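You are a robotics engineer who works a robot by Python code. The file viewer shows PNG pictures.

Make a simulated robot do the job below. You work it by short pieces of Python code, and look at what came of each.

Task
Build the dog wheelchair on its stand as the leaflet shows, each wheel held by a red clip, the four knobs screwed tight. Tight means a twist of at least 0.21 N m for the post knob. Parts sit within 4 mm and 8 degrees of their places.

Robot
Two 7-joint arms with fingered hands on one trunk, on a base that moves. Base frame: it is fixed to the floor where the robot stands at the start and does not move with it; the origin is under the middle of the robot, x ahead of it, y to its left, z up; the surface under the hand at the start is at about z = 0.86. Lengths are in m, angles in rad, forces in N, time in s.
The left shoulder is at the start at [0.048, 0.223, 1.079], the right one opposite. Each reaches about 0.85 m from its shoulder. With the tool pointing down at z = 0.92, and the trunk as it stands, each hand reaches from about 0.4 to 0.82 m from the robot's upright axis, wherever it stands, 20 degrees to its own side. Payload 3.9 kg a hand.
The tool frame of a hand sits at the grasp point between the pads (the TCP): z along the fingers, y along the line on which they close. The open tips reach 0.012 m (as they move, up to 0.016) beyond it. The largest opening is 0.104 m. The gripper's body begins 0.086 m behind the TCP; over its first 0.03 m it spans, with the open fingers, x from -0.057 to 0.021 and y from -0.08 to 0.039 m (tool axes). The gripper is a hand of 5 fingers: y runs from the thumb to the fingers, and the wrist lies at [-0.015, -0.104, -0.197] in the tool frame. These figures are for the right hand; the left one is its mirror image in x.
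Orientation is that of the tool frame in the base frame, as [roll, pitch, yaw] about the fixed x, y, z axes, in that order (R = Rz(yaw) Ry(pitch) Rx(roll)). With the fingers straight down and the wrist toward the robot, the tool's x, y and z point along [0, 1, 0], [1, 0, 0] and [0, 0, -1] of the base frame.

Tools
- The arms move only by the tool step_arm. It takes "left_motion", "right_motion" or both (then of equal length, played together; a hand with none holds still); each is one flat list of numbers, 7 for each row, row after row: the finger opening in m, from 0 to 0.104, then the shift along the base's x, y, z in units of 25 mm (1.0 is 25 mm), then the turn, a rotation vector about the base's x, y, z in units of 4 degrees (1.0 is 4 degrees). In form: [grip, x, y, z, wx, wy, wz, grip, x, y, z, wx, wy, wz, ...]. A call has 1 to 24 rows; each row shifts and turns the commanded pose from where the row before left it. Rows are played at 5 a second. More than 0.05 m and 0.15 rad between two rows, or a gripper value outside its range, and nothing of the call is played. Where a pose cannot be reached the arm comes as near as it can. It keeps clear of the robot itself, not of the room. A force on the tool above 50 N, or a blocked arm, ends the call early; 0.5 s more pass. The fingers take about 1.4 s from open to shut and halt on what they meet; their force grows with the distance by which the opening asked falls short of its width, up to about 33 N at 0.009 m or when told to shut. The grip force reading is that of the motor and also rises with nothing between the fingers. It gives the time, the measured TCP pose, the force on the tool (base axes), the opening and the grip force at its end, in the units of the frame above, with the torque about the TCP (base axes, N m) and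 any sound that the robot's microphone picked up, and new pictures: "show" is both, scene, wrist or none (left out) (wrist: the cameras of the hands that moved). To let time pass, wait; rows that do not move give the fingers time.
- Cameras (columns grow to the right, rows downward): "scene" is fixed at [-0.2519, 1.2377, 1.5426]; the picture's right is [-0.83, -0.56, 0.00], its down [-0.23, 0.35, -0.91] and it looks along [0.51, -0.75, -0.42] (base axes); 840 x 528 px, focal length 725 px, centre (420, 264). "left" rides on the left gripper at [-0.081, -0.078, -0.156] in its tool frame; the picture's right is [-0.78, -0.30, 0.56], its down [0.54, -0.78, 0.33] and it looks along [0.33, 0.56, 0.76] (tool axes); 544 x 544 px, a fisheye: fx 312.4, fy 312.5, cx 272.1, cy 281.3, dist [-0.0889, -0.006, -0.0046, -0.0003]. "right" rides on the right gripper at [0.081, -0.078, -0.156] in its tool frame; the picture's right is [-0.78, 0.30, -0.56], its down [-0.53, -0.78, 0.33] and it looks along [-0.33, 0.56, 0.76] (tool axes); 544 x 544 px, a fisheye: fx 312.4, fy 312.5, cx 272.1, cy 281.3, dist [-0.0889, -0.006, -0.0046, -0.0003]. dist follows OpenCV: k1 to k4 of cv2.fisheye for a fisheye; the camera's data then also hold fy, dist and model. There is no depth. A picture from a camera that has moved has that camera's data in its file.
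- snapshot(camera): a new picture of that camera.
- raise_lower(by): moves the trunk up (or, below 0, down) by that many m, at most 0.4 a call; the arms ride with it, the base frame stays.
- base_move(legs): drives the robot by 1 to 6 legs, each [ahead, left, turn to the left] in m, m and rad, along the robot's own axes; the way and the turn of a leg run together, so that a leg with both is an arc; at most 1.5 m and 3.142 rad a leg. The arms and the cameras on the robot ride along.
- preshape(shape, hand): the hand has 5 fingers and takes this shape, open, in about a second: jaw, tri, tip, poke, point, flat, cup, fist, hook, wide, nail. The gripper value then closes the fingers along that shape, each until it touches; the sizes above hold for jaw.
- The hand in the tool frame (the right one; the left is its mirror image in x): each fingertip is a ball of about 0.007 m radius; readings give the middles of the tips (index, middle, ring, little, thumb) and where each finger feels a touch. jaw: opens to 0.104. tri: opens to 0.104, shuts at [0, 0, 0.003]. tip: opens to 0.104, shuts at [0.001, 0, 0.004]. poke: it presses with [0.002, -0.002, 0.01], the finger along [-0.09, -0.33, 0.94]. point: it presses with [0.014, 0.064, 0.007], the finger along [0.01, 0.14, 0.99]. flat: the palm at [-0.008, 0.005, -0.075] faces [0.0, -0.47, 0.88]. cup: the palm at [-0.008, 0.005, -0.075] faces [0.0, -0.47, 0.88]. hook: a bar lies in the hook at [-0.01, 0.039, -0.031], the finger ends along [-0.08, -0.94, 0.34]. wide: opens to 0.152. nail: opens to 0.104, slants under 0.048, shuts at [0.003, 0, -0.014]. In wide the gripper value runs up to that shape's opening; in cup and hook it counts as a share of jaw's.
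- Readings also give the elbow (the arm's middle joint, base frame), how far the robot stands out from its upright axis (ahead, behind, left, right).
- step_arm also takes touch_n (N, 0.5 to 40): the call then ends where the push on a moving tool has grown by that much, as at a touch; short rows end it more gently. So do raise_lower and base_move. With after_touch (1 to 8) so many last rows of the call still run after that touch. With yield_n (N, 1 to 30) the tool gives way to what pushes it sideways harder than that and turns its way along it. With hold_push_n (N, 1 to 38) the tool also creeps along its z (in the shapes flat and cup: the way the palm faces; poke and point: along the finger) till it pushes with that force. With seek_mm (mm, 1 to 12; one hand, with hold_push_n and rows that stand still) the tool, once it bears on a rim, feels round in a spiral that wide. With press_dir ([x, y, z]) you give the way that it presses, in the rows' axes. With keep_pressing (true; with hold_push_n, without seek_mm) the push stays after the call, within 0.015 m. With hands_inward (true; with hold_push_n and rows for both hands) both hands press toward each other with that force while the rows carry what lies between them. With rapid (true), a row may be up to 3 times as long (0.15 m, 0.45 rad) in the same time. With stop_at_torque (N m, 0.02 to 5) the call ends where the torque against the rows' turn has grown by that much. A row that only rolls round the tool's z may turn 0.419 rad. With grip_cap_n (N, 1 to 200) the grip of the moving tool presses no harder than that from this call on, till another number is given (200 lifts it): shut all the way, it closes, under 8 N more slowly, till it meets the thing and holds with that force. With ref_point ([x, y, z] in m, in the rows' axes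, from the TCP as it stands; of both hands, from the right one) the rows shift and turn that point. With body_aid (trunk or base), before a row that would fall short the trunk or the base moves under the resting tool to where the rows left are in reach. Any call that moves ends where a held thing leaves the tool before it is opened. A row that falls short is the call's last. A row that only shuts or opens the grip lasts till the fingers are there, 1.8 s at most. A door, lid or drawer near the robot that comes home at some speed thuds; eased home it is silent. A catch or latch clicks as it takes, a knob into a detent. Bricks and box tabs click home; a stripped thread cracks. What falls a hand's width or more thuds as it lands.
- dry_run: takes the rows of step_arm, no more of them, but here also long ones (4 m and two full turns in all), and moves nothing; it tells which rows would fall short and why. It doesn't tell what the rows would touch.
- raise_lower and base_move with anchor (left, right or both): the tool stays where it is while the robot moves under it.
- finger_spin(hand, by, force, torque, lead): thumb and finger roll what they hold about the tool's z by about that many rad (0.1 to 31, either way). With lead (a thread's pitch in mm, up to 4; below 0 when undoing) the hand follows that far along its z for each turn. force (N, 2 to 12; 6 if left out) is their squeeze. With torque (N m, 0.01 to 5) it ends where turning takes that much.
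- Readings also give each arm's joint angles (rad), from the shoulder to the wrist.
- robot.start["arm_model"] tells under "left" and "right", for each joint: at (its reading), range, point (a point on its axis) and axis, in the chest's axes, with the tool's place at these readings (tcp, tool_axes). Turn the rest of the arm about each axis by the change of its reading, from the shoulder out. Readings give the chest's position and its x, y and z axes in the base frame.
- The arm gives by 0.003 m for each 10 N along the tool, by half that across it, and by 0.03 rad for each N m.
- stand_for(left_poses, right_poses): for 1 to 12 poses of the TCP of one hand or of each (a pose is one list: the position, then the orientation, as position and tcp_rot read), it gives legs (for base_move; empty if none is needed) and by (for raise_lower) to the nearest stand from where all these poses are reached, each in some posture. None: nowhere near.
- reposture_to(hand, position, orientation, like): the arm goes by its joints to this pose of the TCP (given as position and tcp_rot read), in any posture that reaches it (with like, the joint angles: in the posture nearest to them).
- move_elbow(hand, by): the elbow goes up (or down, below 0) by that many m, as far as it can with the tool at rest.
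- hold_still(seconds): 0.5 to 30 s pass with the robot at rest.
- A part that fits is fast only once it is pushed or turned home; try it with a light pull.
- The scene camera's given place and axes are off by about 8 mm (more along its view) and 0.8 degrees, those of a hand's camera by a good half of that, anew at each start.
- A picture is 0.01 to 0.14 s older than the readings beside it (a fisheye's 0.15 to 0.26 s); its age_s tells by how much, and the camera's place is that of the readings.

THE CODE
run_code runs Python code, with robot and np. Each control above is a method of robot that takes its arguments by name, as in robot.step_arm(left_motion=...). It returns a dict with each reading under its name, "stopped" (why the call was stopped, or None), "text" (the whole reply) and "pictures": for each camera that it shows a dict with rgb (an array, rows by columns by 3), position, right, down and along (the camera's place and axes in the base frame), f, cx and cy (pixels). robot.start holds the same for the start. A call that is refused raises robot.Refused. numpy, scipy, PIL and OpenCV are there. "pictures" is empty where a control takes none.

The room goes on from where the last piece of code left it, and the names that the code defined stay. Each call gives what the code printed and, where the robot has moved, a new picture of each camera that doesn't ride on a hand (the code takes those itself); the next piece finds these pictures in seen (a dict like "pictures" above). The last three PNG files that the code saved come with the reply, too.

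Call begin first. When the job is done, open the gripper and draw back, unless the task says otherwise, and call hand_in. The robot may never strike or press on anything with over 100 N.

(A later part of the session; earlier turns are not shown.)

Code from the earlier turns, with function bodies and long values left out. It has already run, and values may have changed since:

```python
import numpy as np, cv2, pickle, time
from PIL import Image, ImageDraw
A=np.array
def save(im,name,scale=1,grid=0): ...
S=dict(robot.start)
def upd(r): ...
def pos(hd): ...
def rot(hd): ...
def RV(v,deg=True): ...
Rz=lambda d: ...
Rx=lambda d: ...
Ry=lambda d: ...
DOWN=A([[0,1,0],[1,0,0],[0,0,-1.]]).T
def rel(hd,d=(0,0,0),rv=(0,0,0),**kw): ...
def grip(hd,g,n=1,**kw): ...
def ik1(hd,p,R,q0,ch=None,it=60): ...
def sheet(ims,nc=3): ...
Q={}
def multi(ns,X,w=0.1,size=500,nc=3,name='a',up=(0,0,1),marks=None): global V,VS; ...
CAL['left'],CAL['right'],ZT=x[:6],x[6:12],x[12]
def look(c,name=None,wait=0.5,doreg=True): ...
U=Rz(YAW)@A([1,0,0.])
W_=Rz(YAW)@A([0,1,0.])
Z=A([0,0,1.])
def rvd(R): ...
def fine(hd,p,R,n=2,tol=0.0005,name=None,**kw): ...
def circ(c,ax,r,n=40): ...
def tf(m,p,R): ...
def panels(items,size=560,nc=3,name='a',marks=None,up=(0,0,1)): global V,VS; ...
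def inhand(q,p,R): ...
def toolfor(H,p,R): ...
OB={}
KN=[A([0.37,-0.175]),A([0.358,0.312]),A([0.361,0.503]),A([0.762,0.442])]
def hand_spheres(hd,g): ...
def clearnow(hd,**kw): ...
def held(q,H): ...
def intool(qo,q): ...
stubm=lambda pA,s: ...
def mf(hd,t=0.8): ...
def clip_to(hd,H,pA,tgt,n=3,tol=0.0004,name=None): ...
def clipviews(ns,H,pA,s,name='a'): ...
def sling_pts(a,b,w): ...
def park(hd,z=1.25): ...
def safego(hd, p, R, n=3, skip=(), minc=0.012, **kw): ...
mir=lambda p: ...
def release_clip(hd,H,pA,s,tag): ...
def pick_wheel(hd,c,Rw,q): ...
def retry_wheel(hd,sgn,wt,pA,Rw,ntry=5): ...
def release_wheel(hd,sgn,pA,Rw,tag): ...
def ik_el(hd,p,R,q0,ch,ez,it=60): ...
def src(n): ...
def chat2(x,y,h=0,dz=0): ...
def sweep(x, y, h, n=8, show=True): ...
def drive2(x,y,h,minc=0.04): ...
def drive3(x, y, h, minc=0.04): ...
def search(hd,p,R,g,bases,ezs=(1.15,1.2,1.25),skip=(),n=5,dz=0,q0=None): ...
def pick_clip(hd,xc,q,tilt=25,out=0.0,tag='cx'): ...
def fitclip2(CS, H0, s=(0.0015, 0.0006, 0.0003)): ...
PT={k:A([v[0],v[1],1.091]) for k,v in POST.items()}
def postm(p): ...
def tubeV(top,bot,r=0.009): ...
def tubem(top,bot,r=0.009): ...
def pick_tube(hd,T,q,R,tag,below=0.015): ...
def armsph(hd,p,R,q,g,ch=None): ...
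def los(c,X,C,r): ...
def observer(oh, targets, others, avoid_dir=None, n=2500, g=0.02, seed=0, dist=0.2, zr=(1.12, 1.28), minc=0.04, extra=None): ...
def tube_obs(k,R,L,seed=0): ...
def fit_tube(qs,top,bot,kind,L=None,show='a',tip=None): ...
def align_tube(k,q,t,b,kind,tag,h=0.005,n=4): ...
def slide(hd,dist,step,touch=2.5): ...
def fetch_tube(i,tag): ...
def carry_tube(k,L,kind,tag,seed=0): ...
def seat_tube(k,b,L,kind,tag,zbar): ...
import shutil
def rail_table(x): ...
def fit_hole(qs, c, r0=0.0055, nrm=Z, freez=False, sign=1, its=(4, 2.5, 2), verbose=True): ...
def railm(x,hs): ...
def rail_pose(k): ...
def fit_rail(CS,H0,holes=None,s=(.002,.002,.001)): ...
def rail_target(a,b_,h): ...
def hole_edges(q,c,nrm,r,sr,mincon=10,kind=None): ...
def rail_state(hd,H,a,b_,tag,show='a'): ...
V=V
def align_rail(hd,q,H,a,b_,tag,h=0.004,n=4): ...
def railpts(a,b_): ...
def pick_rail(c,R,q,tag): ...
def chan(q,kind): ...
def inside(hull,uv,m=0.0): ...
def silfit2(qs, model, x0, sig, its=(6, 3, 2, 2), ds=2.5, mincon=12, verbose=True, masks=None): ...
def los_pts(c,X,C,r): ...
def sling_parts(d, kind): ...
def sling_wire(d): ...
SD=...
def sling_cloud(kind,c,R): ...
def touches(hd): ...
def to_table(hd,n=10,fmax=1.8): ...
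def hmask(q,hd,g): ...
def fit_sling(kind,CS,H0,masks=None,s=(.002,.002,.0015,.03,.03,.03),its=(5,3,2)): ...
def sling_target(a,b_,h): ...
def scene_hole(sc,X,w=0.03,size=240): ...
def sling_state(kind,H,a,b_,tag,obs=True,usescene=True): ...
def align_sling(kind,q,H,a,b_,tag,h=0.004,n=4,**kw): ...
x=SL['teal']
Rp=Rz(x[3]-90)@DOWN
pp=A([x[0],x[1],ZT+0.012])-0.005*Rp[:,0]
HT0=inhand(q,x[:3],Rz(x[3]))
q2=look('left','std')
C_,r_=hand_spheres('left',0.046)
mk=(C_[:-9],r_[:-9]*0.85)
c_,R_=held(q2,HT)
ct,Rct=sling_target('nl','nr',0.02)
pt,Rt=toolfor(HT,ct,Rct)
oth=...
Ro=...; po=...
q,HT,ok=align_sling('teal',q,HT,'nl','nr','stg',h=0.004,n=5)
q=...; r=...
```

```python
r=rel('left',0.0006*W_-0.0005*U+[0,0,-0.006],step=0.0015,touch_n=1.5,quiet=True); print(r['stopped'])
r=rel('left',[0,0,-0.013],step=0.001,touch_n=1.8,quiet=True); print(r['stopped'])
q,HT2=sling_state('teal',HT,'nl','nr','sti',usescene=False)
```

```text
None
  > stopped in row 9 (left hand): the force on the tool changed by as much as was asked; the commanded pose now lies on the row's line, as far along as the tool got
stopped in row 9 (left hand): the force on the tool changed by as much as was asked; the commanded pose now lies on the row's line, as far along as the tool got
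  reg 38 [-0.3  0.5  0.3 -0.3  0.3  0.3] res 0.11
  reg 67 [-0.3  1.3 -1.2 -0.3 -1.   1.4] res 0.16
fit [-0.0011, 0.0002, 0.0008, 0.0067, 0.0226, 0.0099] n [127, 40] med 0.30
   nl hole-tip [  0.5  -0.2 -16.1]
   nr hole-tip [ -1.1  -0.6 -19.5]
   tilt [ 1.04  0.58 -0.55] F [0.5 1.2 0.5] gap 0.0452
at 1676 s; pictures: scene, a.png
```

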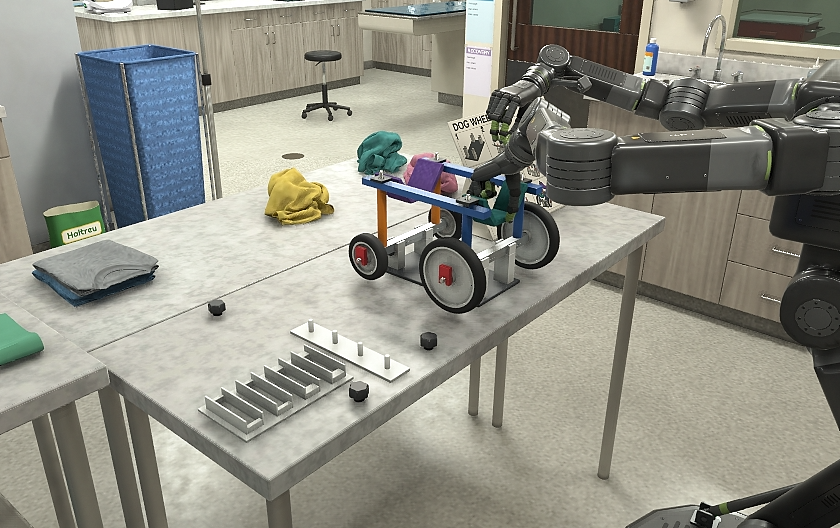

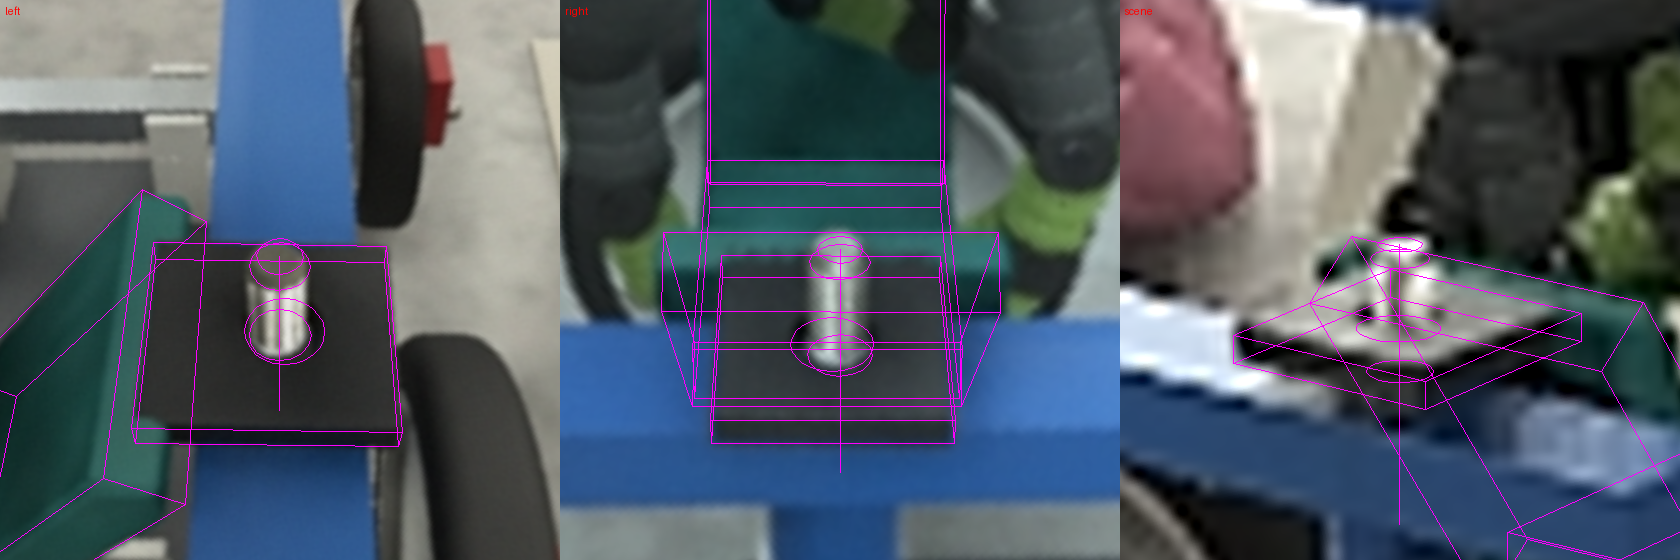

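```python
c_,R_=held(q,HT2); dR=RV(-1.5*U); hR=c_-0.09*R_[:,0]
d=(hR+dR@(q['TP']-hR))-q['TP']+0.0003*W_
r=rel('left',d,-1.5*U,step=0.001,rstep=0.01,touch_n=2.5,quiet=True); print(r['stopped'],mf('left'))
grip('left',0.062,quiet=True)
r=rel('left',[0,0,0.04],step=0.006,touch_n=2,quiet=True); print(r['stopped'])
q=look('left','stk')
r=rel('left',[0,0,0.10],step=0.015,touch_n=2.5,quiet=True); print(r['stopped'])
c_,R_=sling_target('nl','nr',-0.0195); OB['teal']=sling_cloud('teal',c_,R_)
safego('left',A([0.36,0.32,1.19]),Rz(-60)@Ry(-20)@DOWN,n=2,minc=0.03); look('left','stl'); look('right','stlo',wait=0)
safego('left',A([0.38,0.27,1.07]),Rz(-75)@Ry(-45)@DOWN,n=2,minc=0.03,step=0.02); look('left','stm')
panels([('stlo',PT['nr']-[0,0,.015],0.07),('stk',PT['nr']-[0,0,.015],0.07),('stl',PT['nl']-[0,0,.015],0.07),('stm',PT['nl']-[0,0,.015],0.07)],size=480,nc=4,marks=postm(PT['nl'])+postm(PT['nr'])); save(sheet(V,4),'a')
```

```text
None [-0.2926  1.83    0.43  ]
None
  reg 61 [-0.3  0.5  0.1 -0.6 -0.1 -0. ] res 0.13
None
left p [0.3575 0.3215 1.1892] rv [-10.5 -18.4 -59.5] F [-0.3, 0.1, 0.6] T [-0.02, 0.01, -0.01] gap 0.0614 gf 0.1 stop None
   elbow [0.0008, 0.4175, 1.2458] [ 1.39  1.05 -0.96  1.01  2.14 -1.44 -1.08] [(0.169, 'teal', 'finger'), (0.17, 'postnl', 'finger'), (0.176, 'railL', 'finger'), (0.188, 'tnl', 'finger')]
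  reg 168 [ 0.3  0.6  1.   1.1  0.  -1.6] res 0.12
  reg 65 [ 0.1  0.6 -0.8 -0.1 -0.7  0.2] res 0.14
left p [0.3779 0.2705 1.0718] rv [-29.3 -38.1 -71.1] F [0.0, -0.2, 0.8] T [0.0, 0.02, 0.0] gap 0.0614 gf 0.0 stop None
   elbow [0.0673, 0.3441, 1.1801] [ 1.18  0.72 -0.86  0.4   2.46 -1.7  -1.7 ] [(0.077, 'teal', 'finger'), (0.08, 'wnl', 'finger'), (0.082, 'railL', 'finger'), (0.087, 'postnl', 'finger')]
  reg 41 [ 0.1  0.8 -0.   1.1 -0.9 -0.4] res 0.13
at 1694 s; pictures: scene, a.png
```

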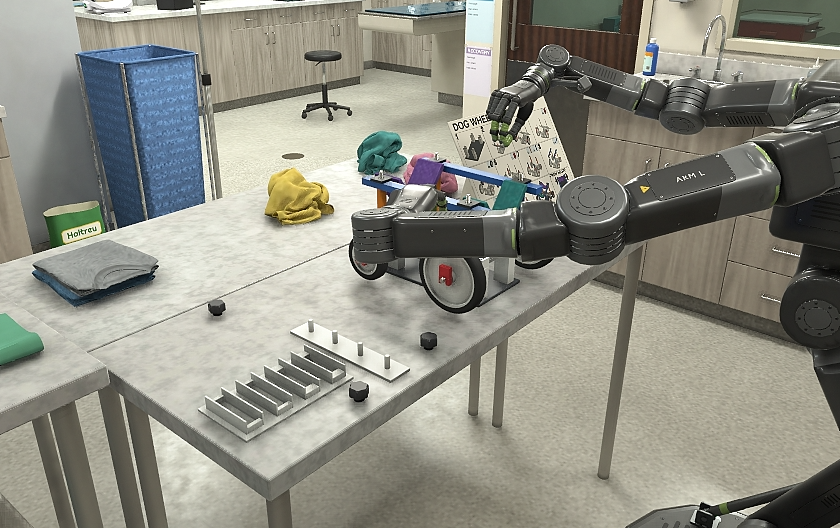

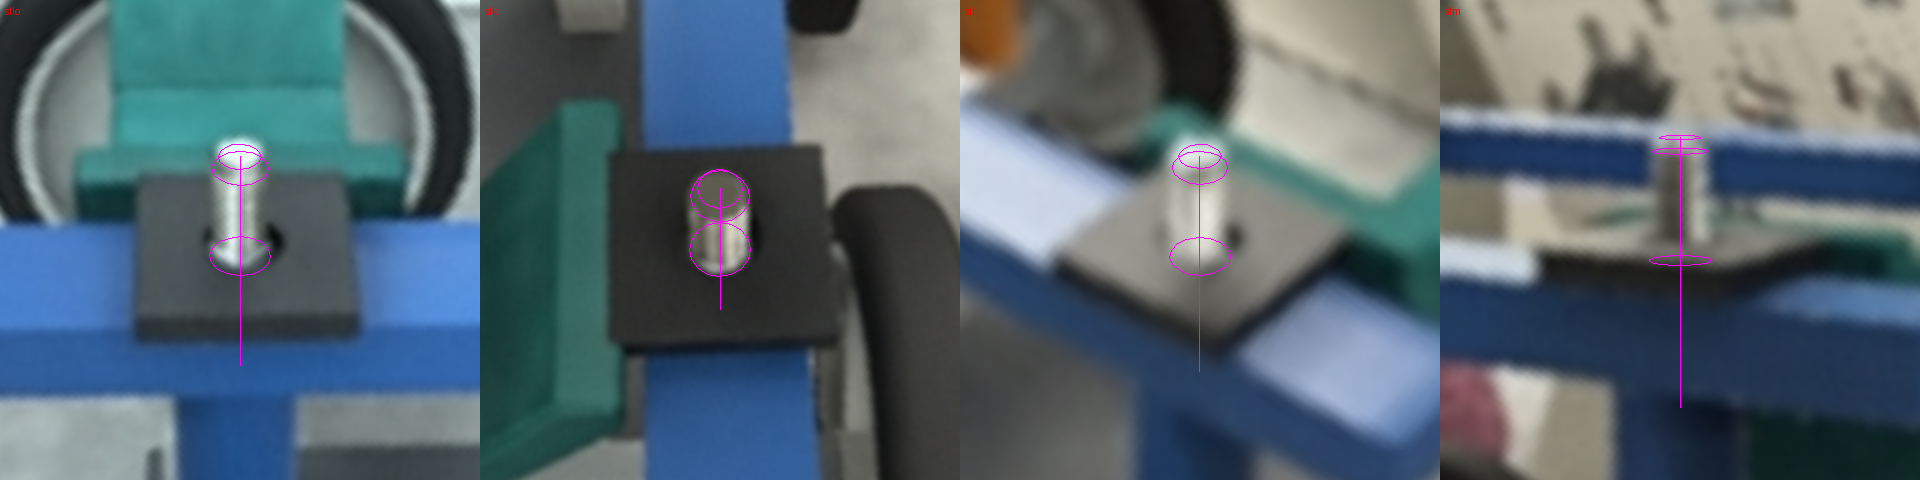

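```python
safego('left',A([0.36,0.33,1.17]),Rz(-50)@Ry(-15)@DOWN,n=2,minc=0.03)
safego('right',pos('right')+[-0.05,-0.08,0.12],rot('right'),n=1,minc=0.03); park('right',1.28); park('left',1.25)
upd(robot.preshape(shape='tip',hand='left')); grip('left',0.046,quiet=True)
drive2(-0.16,0.15,0); print(KN)
safego('left',A([0.36,0.42,1.05]),Rz(-25)@DOWN,n=2,minc=0.03); look('left','kn0')
safego('left',A([0.38,0.40,0.93]),Rz(-60)@Ry(-30)@DOWN,n=2,minc=0.02,step=0.02); look('left','kn1')
safego('left',A([0.36,0.55,0.93]),Rz(-10)@Ry(-25)@Rx(15)@DOWN,n=3,minc=0.015,step=0.02); look('left','kn2')
K=[A([k[0],k[1],0.885]) for k in KN]
panels([('kn0',K[1]-[0,0,.012],0.06),('kn1',K[1]-[0,0,.012],0.06),('kn0',K[2]-[0,0,.012],0.06),('kn2',K[2]-[0,0,.012],0.06),('sl1',K[3]-[0,0,.012],0.06),('sl3',K[3]-[0,0,.012],0.06)],size=560,nc=3); save(sheet(V,3),'a')
```

```text
left p [0.3603 0.331  1.1705] rv [ -6.4 -14.  -49.5] F [-0.3, -0.3, -0.7] T [0.01, 0.04, 0.0] gap 0.0614 gf 0.0 stop None
   elbow [-0.0198, 0.4293, 1.2504] [ 1.38  1.12 -1.03  1.17  2.03 -1.28 -0.89] [(0.165, 'teal', 'finger'), (0.169, 'postnl', 'finger'), (0.171, 'railL', 'finger'), (0.181, 'wnl', 'finger')]
right p [ 0.3945 -0.1834  1.2571] rv [ 15.6 -25.7  83.9] F [-0.6, -0.2, -0.5] T [0.0, -0.02, -0.02] gap 0.0208 gf 0.0 stop None
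   elbow [0.1255, -0.4389, 1.2341] [ 1.4   0.46 -0.7   1.06  1.89 -1.45 -0.95] [(0.202, 'postnr', 'finger'), (0.206, 'teal', 'finger'), (0.211, 'railR', 'finger'), (0.227, 'tnr', 'finger')]
right parked [ 0.2327 -0.3611  1.2818] elbow [-0.0536, -0.6133, 1.2625] None
left parked [0.2336 0.1958 1.2483] elbow [-0.0853, 0.4553, 1.28] None
{'left': ((0.191, 'railL', 'finger'), [-0.19, -0.08, -0.17]), 'right': ((0.218, 'postnr', 'finger'), [-0.16, 0.15, 0.0])}
base [-0.1582, 0.1518, 0.009] None
[array([ 0.37 , -0.175]), array([0.358, 0.312]), array([0.361, 0.503]), array([0.762, 0.442])]
left p [0.3595 0.4207 1.0518] rv [ -0.1  -0.2 -24.7] F [-0.9, 0.2, 0.8] T [0.03, 0.02, -0.01] gap 0.0459 gf 0.0 stop None
   elbow [0.0191, 0.6495, 1.2201] [ 1.24  1.04 -1.21  1.75  1.27 -1.04  0.26] [(0.167, 'rack', 'finger'), (0.168, 'knob2', 'finger'), (0.173, 'knob1', 'finger'), (0.179, 'table', 'finger')]
  reg 159 [-0.3 -0.3  0.5 -1.1  0.   0.4] res 0.09
left p [0.375  0.3997 0.9301] rv [-15.8 -26.9 -58.9] F [0.4, 0.2, 0.2] T [0.0, -0.01, 0.02] gap 0.0459 gf 0.1 stop None
   elbow [0.0022, 0.6154, 1.1115] [ 0.71  0.87 -0.86  1.23  2.26 -0.84 -1.44] [(0.048, 'table', 'finger'), (0.056, 'knob2', 'finger'), (0.056, 'rack', 'finger'), (0.071, 'knob1', 'finger')]
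  reg: too few 1
left p [0.3579 0.5511 0.9302] rv [ 12.9 -26.   -6.4] F [-0.3, 0.3, 0.0] T [-0.02, -0.03, -0.02] gap 0.0459 gf 0.1 stop None
   elbow [-0.1169, 0.6119, 1.0492] [ 0.08  0.84 -0.18  1.79  0.32 -0.64  0.32] [(0.046, 'knob2', 'finger'), (0.05, 'table', 'finger'), (0.051, 'rack', 'finger'), (0.206, 'knob1', 'cam')]
  reg: too few 0
at 1722 s; pictures: scene, a.png
```

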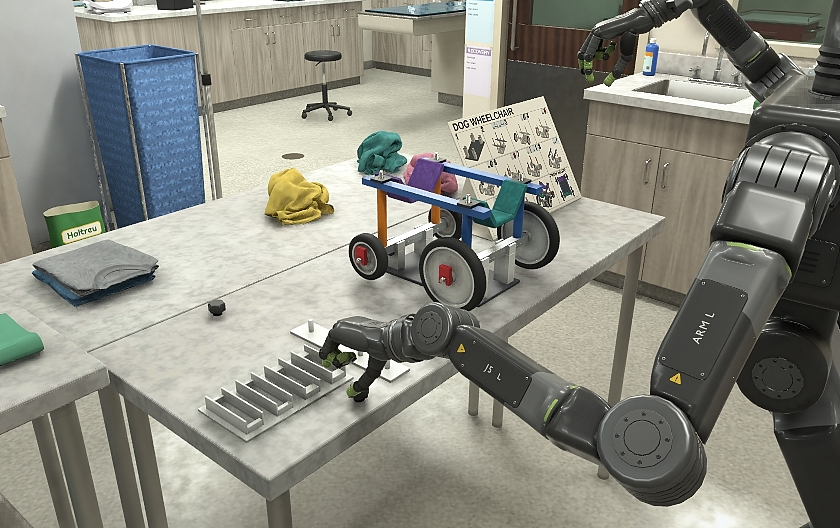

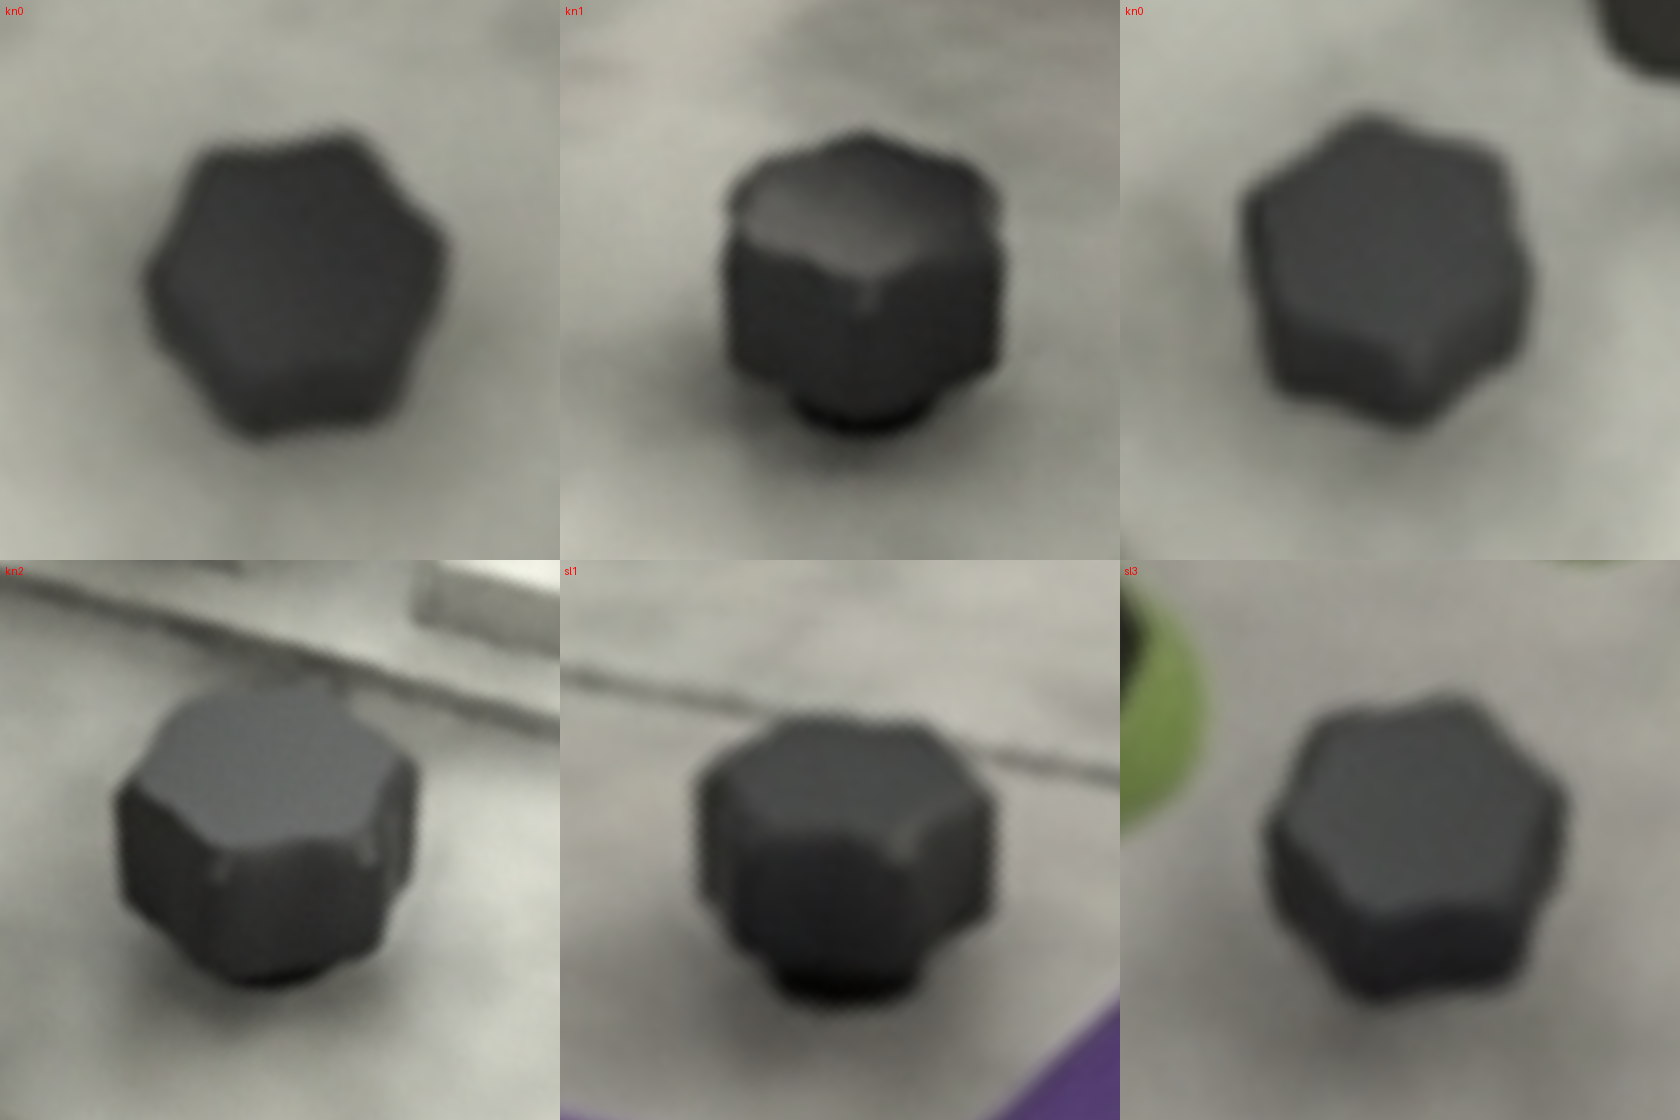

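```python
for n in ['go','rel','grip','fine','safego','park','drive2','look','observer','search','test','silfit2','panels','multi']:
    try:
        print(src(n) or '')
    except Exception as e:
        print(n,'ERR',e)
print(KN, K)
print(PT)
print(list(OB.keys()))
```

```text
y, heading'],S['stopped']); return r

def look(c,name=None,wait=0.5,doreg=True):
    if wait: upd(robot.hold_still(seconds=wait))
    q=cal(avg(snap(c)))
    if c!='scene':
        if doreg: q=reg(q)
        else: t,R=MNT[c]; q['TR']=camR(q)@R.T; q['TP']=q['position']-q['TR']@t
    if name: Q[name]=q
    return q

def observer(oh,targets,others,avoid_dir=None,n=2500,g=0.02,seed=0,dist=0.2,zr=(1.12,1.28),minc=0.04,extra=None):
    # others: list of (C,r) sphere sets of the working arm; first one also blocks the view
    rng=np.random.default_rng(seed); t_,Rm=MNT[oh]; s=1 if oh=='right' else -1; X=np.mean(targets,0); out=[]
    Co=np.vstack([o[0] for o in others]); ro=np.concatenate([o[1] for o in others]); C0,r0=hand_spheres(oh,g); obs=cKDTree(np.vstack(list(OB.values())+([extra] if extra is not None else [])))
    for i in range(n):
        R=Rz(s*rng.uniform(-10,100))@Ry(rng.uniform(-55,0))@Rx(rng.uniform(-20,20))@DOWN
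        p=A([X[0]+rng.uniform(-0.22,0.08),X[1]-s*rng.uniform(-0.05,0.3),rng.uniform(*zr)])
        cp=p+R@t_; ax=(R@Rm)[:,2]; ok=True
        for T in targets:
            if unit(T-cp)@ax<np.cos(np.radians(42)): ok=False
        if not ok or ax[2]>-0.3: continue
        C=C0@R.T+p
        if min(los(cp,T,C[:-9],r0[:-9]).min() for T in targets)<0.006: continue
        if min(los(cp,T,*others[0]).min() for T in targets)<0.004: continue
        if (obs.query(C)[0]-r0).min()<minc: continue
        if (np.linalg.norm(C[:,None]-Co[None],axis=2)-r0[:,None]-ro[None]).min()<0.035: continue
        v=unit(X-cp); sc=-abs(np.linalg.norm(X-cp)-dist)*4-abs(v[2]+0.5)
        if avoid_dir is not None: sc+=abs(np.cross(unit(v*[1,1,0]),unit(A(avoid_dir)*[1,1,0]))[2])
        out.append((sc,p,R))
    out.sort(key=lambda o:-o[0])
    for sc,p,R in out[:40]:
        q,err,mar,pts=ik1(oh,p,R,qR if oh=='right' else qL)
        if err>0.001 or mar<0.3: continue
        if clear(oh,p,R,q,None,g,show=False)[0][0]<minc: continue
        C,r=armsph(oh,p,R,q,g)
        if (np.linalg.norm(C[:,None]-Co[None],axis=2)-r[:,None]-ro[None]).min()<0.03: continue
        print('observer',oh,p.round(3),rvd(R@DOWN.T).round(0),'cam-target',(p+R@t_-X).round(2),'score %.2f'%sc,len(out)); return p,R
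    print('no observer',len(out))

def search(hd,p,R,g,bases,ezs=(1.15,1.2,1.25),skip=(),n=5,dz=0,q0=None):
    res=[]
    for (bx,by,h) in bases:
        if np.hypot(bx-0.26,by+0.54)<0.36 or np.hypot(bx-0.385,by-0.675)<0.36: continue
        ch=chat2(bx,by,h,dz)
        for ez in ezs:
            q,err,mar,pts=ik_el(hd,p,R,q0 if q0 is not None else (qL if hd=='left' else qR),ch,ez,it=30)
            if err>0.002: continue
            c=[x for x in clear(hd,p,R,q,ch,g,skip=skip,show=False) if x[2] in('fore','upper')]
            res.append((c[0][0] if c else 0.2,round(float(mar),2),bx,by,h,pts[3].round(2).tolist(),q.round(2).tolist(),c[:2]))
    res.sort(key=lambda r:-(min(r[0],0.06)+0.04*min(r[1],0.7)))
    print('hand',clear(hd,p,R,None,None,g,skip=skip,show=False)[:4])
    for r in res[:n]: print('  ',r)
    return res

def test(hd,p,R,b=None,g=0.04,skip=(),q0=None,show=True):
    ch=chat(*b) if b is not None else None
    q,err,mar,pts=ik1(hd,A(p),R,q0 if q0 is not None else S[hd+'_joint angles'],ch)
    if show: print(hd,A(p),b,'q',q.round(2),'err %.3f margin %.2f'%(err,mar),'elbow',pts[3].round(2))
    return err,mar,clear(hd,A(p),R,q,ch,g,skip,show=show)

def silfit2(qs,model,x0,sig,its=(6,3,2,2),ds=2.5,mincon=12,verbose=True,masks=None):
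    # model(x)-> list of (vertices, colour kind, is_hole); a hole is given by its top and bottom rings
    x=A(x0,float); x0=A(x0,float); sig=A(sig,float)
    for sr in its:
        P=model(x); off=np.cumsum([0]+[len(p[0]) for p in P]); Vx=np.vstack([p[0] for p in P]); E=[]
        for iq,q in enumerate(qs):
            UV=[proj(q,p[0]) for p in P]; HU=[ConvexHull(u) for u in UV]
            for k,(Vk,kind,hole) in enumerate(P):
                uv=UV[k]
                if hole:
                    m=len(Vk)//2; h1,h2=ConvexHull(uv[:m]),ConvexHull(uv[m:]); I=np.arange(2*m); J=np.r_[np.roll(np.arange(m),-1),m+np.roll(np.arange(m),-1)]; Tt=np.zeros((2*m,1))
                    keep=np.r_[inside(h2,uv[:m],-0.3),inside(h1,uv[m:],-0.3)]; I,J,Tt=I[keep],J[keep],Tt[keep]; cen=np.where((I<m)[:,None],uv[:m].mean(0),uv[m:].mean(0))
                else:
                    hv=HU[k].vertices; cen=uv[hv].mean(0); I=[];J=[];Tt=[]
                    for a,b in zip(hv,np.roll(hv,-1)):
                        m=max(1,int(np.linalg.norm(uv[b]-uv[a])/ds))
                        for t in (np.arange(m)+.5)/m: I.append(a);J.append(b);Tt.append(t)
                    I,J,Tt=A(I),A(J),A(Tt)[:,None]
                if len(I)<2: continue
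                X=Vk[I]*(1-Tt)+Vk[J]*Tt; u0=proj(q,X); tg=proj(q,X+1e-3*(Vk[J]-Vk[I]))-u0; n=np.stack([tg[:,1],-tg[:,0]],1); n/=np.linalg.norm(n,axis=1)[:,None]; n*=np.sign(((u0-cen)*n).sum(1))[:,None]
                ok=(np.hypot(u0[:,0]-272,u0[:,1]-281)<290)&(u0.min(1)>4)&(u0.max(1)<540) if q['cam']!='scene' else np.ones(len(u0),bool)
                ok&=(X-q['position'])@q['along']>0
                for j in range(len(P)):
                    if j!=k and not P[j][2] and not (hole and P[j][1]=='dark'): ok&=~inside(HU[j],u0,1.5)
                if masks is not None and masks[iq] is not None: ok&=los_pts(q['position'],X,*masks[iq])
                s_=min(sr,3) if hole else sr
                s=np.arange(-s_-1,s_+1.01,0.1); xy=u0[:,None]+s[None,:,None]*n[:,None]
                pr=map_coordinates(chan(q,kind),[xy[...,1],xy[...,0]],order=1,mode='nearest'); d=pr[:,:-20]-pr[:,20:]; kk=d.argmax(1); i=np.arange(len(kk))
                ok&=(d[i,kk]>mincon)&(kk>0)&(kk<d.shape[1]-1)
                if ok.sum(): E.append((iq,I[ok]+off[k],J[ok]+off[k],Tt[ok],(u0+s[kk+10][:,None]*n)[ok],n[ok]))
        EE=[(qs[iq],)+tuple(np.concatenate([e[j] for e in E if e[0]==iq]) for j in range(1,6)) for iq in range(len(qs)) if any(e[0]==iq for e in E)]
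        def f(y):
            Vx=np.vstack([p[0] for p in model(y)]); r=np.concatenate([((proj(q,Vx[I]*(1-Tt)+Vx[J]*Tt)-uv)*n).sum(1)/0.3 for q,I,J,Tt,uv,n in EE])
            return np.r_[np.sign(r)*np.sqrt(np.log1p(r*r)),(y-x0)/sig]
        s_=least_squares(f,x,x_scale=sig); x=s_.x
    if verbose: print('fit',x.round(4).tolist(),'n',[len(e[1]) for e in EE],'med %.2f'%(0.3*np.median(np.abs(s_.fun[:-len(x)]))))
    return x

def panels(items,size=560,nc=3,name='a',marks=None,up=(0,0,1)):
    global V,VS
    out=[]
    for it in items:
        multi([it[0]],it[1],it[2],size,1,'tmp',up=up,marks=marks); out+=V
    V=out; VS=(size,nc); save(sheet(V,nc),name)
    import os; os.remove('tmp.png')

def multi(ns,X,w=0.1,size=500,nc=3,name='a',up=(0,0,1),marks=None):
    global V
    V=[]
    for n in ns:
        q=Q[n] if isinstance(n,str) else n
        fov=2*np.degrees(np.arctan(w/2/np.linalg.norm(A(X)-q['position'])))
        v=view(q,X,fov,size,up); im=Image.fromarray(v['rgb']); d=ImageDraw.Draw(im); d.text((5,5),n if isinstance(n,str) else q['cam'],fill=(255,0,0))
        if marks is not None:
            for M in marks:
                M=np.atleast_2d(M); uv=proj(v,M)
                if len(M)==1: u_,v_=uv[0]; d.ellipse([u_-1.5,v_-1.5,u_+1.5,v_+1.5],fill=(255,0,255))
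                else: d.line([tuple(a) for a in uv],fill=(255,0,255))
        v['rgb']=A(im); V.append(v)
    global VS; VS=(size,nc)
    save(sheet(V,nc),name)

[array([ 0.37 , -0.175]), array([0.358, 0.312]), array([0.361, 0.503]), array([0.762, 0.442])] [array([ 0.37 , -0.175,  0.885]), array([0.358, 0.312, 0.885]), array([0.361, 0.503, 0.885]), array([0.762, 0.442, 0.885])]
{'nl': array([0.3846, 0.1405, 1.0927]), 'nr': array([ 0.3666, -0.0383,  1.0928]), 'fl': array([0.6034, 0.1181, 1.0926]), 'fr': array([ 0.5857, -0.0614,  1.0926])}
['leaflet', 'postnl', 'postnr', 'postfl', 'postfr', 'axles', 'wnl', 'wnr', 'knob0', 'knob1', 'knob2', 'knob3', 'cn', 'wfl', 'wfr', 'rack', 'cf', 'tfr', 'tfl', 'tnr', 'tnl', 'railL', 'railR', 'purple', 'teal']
at 1722 s; pictures: none, as the robot has not moved
```

```python
for n in ['go','rel','grip','fine','safego','park','mf']:
    try:
        print(src(n) or '')
    except Exception as e:
        print(n,'ERR',e)
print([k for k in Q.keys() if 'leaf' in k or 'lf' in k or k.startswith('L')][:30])
q=look('scene'); Image.fromarray(q['rgb'].astype('uint8')).resize((1260,792),Image.LANCZOS).save('s.png')
import os; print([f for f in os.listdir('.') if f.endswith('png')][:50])
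```

```text
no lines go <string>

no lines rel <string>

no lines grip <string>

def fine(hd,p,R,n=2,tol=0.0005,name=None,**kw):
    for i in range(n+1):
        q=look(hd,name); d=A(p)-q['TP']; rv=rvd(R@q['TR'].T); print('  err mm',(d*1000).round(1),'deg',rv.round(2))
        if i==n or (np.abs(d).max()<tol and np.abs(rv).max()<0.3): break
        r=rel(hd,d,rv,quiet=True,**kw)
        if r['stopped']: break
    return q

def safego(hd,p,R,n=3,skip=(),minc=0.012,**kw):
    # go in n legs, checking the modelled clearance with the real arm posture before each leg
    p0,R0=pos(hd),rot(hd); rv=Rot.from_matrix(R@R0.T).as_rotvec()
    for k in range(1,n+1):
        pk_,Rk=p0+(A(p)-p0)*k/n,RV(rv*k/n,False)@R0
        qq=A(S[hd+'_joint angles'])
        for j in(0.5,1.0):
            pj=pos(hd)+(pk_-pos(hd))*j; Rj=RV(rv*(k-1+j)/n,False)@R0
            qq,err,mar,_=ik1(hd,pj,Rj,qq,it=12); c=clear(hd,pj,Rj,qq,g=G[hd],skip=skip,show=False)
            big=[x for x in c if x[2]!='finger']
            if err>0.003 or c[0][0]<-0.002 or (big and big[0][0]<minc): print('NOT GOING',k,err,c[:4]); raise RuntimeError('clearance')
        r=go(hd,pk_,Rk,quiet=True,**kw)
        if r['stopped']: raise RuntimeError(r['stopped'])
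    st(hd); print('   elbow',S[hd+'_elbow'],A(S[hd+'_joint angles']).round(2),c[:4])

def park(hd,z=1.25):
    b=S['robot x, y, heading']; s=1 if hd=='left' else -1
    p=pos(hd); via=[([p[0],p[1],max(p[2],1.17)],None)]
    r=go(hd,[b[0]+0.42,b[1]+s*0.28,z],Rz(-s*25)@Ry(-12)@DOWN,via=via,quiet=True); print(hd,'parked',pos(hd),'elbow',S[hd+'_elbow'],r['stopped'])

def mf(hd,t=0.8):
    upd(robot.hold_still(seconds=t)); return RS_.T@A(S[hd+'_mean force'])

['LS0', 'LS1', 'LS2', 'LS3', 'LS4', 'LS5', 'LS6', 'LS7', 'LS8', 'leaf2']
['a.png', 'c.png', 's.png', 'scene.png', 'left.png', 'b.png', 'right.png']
at 1723 s; pictures: scene, s.png
```

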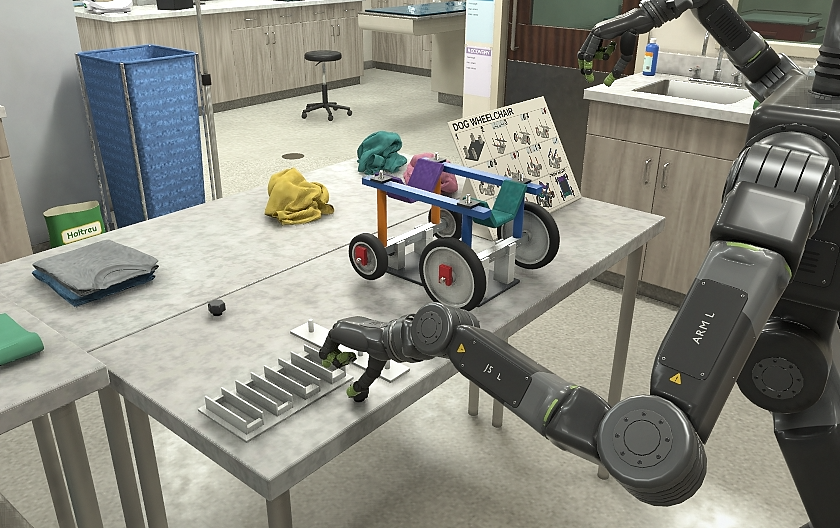

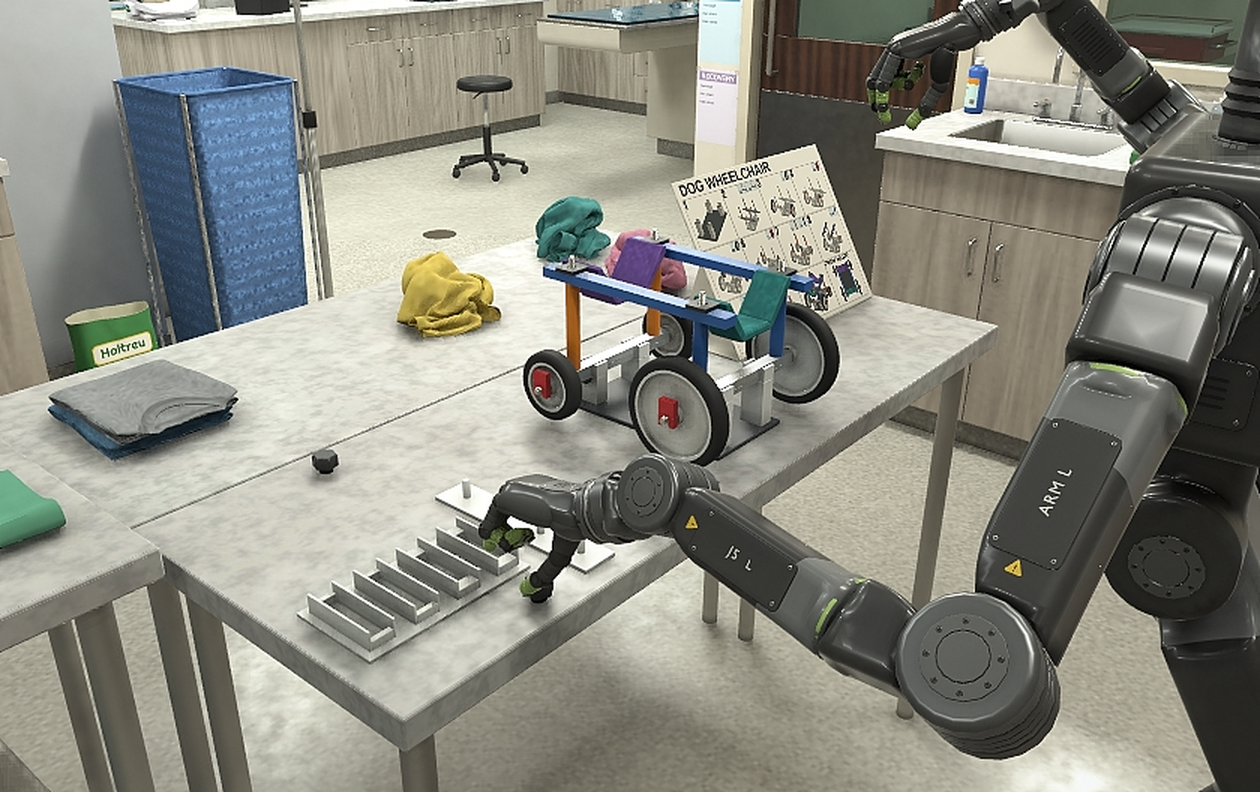

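```python
q=look('left','kn3')
print(q['TP'],pos('left'))
X=A([0.361,0.503,0.872])
panels([(Q['kn0'],X,0.07),(Q['kn1'],X,0.07),(Q['kn2'],X,0.07),(q,X,0.07)],size=500,nc=2); save(sheet(V,2),'a')
Image.fromarray(q['rgb'].astype('uint8')).resize((900,900),Image.LANCZOS).save('b.png')
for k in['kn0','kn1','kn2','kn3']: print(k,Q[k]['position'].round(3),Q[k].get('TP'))
for n in ['silfit','chan','cyl','circ','postm','intool','inhand','held','toolfor','tf']:
    src(n)
```

```text
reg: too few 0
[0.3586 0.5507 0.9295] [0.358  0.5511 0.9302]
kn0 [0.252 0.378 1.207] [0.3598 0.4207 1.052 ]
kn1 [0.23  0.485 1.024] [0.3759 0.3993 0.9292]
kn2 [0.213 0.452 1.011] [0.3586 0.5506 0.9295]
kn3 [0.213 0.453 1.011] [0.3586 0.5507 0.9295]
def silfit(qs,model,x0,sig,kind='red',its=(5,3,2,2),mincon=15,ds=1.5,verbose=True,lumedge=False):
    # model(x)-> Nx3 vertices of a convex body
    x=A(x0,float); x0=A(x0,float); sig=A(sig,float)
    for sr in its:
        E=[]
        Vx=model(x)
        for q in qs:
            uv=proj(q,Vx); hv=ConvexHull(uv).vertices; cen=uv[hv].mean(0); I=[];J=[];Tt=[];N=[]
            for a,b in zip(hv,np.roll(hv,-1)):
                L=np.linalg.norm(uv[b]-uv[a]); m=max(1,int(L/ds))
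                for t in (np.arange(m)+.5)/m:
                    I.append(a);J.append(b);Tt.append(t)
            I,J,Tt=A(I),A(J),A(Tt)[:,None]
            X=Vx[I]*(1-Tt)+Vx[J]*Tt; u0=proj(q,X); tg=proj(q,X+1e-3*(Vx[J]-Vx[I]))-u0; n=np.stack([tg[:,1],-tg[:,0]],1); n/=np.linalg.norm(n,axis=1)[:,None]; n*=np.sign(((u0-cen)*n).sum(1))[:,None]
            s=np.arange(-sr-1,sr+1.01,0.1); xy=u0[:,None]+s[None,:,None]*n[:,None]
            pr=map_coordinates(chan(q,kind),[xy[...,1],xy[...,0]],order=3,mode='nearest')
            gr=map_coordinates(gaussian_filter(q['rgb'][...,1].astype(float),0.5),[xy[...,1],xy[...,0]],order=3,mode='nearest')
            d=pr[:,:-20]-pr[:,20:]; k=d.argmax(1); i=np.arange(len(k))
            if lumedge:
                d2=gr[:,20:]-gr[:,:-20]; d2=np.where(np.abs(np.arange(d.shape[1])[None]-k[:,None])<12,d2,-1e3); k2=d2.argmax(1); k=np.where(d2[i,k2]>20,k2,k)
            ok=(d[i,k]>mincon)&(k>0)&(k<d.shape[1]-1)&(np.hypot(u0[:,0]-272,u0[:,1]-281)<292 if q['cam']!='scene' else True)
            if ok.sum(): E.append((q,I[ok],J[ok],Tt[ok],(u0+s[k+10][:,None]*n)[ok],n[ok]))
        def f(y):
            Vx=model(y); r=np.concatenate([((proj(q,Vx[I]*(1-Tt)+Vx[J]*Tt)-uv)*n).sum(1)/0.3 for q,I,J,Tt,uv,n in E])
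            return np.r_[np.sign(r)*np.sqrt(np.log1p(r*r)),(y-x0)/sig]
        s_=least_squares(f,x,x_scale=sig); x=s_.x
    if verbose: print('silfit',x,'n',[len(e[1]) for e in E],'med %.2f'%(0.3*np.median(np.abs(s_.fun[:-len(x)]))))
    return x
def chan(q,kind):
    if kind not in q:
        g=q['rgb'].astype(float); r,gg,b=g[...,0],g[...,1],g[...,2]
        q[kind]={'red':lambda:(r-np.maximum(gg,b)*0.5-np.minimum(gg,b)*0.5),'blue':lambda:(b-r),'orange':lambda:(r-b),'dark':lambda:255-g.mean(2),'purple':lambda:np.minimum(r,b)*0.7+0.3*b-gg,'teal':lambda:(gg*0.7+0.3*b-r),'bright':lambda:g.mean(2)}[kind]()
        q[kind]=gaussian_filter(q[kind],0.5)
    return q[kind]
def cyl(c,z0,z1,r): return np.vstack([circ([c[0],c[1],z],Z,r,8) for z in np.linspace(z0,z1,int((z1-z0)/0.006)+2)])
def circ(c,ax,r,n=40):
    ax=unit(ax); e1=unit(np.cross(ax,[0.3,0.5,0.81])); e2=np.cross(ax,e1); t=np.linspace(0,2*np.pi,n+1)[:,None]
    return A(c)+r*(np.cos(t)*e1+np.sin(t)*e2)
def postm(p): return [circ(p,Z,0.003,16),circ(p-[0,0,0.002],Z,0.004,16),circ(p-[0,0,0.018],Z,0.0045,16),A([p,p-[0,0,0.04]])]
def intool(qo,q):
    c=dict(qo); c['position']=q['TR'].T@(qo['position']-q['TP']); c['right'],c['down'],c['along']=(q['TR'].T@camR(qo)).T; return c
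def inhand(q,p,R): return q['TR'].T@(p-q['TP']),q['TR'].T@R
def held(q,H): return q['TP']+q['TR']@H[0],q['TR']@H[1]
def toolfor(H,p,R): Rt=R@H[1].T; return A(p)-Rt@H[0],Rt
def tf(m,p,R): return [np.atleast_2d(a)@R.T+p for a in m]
at 1723 s; pictures: scene, a.png, b.png
```

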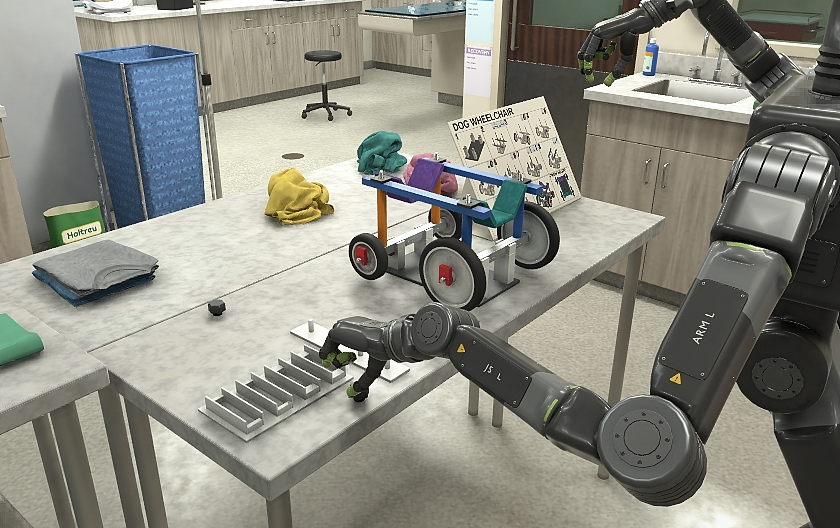

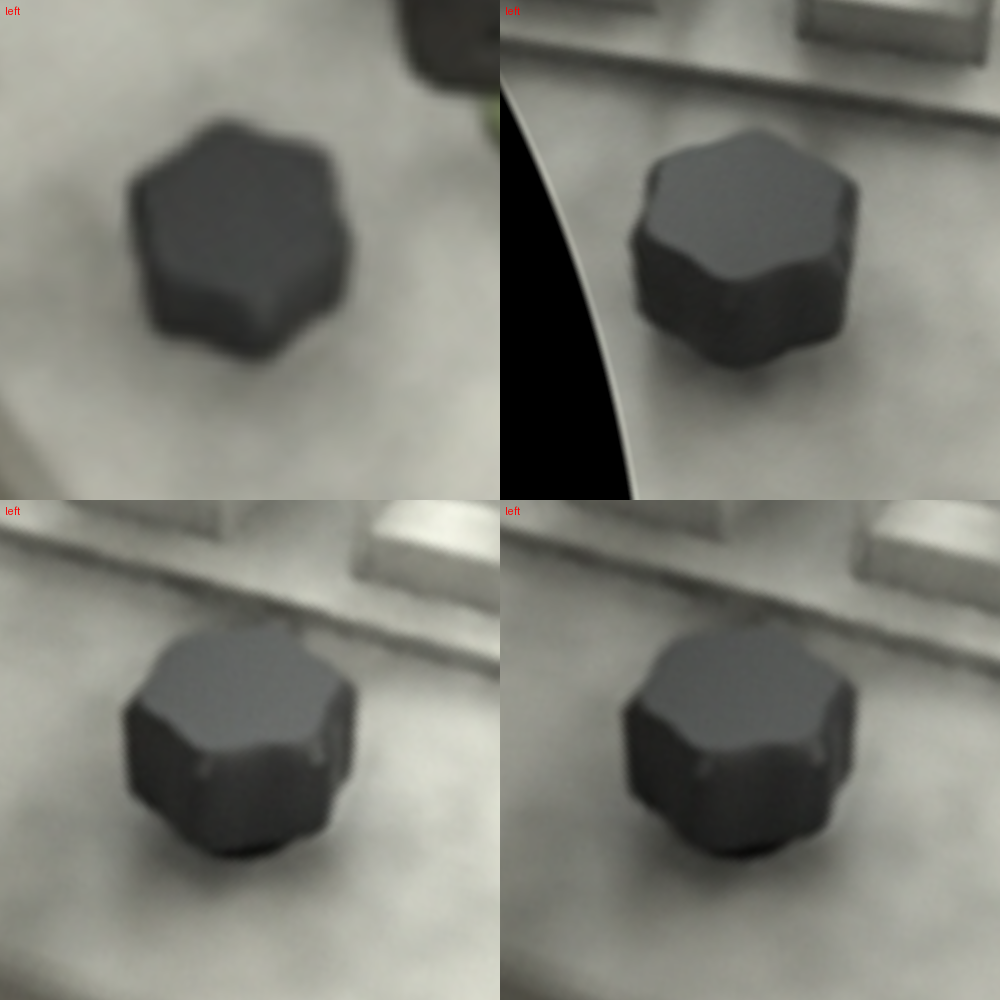

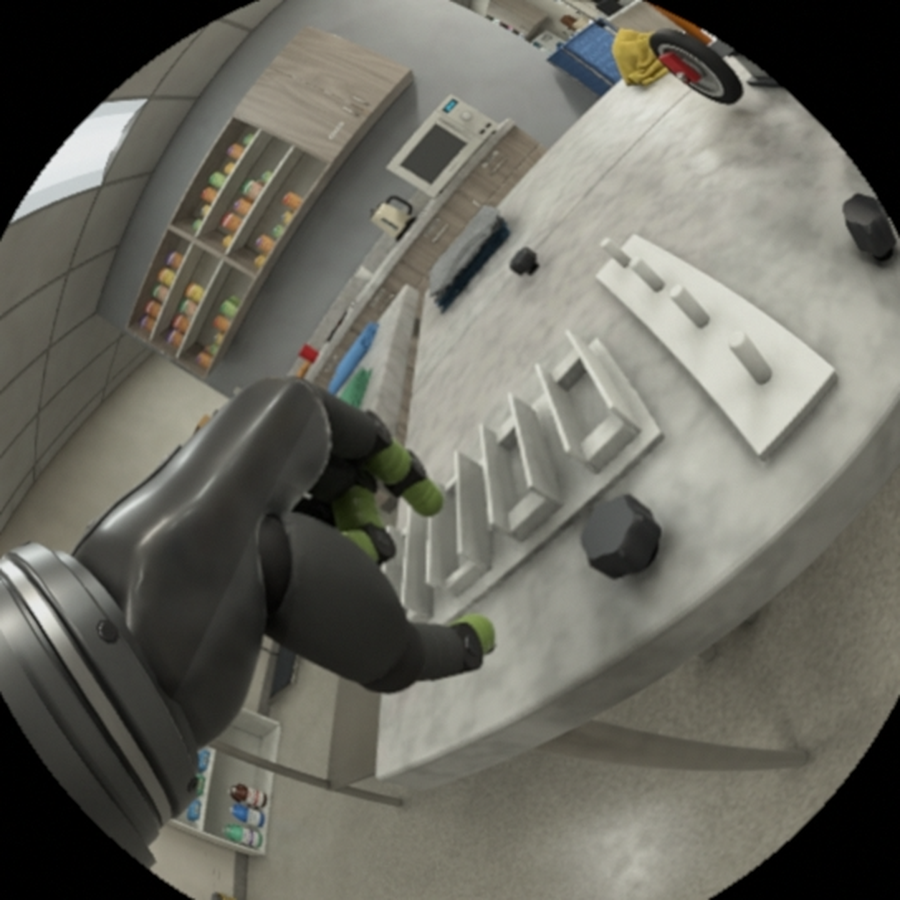

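```python
def knobv(Rk,h0,h1,rb=0.009,ch=0.0015,rl=0.004):
    # knob frame: origin at the boss's underside centre, z up, a lobe along +x
    P=[]
    for k in range(6):
        a=np.radians(60*k); c=(Rk-rl)*A([np.cos(a),np.sin(a)])
        for b in(-30,0,30):
            e=A([np.cos(a+np.radians(b)),np.sin(a+np.radians(b))])
            P+= [[*(c+rl*e),h0],[*(c+rl*e),h1-ch],[*(c+(rl-ch*0.7)*e),h1]]
    t=np.linspace(0,2*np.pi,24,endpoint=False)
    B=np.vstack([np.c_[rb*np.cos(t),rb*np.sin(t),np.full(24,z)] for z in(0,h0)])
    return A(P),B
def km(x):
    H,B=knobv(x[3],x[4],x[5],x[6]); R=Rz(x[2]); p=A([x[0],x[1],ZT+x[7]])
    return [(H@R.T+p,'dark',False),(B@R.T+p,'dark',False)]
qs=[Q['kn0'],Q['kn1'],Q['kn2'],Q['kn3']]
best=[]
for ph in(0,15,30,45):
    x=silfit2(qs,km,[0.361,0.503,ph,0.0165,0.010,0.027,0.009,0],[0.005,0.005,30,0.003,0.003,0.003,0.003,0.0005],its=(6,4,3,2,2),ds=1.5)
    best.append(x)
```

```text
fit [0.3591, 0.5036, -1.3929, 0.0161, 0.0107, 0.0246, 0.0071, 0.0002] n [54, 78, 68, 67] med 0.25
fit [0.3587, 0.5035, -1.2574, 0.016, 0.011, 0.025, 0.0064, 0.0001] n [54, 81, 69, 68] med 0.23
fit [0.3588, 0.5035, 58.8163, 0.016, 0.011, 0.025, 0.0065, 0.0001] n [54, 81, 69, 68] med 0.23
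fit [0.3584, 0.5034, 58.1225, 0.016, 0.0112, 0.0253, 0.0062, 0.0002] n [54, 81, 69, 68] med 0.22
at 1723 s; pictures: none, as the robot has not moved
```

```python
KP=dict(R=0.016,h0=0.0105,h1=0.025,rb=0.008)
def knobm(p,R,rb=0.008):
    t=np.linspace(0,2*np.pi,49); r=0.015+0.001*np.cos(6*t)
    ring=lambda z,s=1:np.c_[s*r*np.cos(t),s*r*np.sin(t),np.full(len(t),z)]
    return tf([ring(0.0105),ring(0.025,0.95),circ([0,0,0],Z,rb,24),A([[0,0,-0.01],[0,0,0.03]])],A(p),R)
x=best[1]
m2=knobm([x[0],x[1],ZT],Rz(x[2]))
q=Q['kn3']
panels([(q,[0.359,0.5035,0.872],0.06),(q,[0.358,0.312,0.872],0.06),(q,[0.762,0.441,0.872],0.06),(Q['kn1'],[0.762,0.441,0.872],0.06),(Q['kn1'],[0.358,0.312,0.872],0.06),(Q['kn1'],[0.359,0.5035,0.872],0.06)],size=450,nc=3,marks=m2); save(sheet(V,3),'a')
print(robot.start.keys())
```

```text
dict_keys(['stopped', 'text', 'clock', 'left_position', 'left_tcp_rot', 'left_force', 'left_ft_torque', 'left_finger_gap', 'left_grasp_force', 'left_shape', 'left_fingertips', 'left_joint angles', 'left_elbow', 'right_position', 'right_tcp_rot', 'right_force', 'right_ft_torque', 'right_finger_gap', 'right_grasp_force', 'right_shape', 'right_fingertips', 'right_joint angles', 'right_elbow', 'trunk travel left (down, up)', 'robot x, y, heading', 'stands out', 'chest position', 'chest axes', 'pictures', 'arm_model'])
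at 1723 s; pictures: a.png
```

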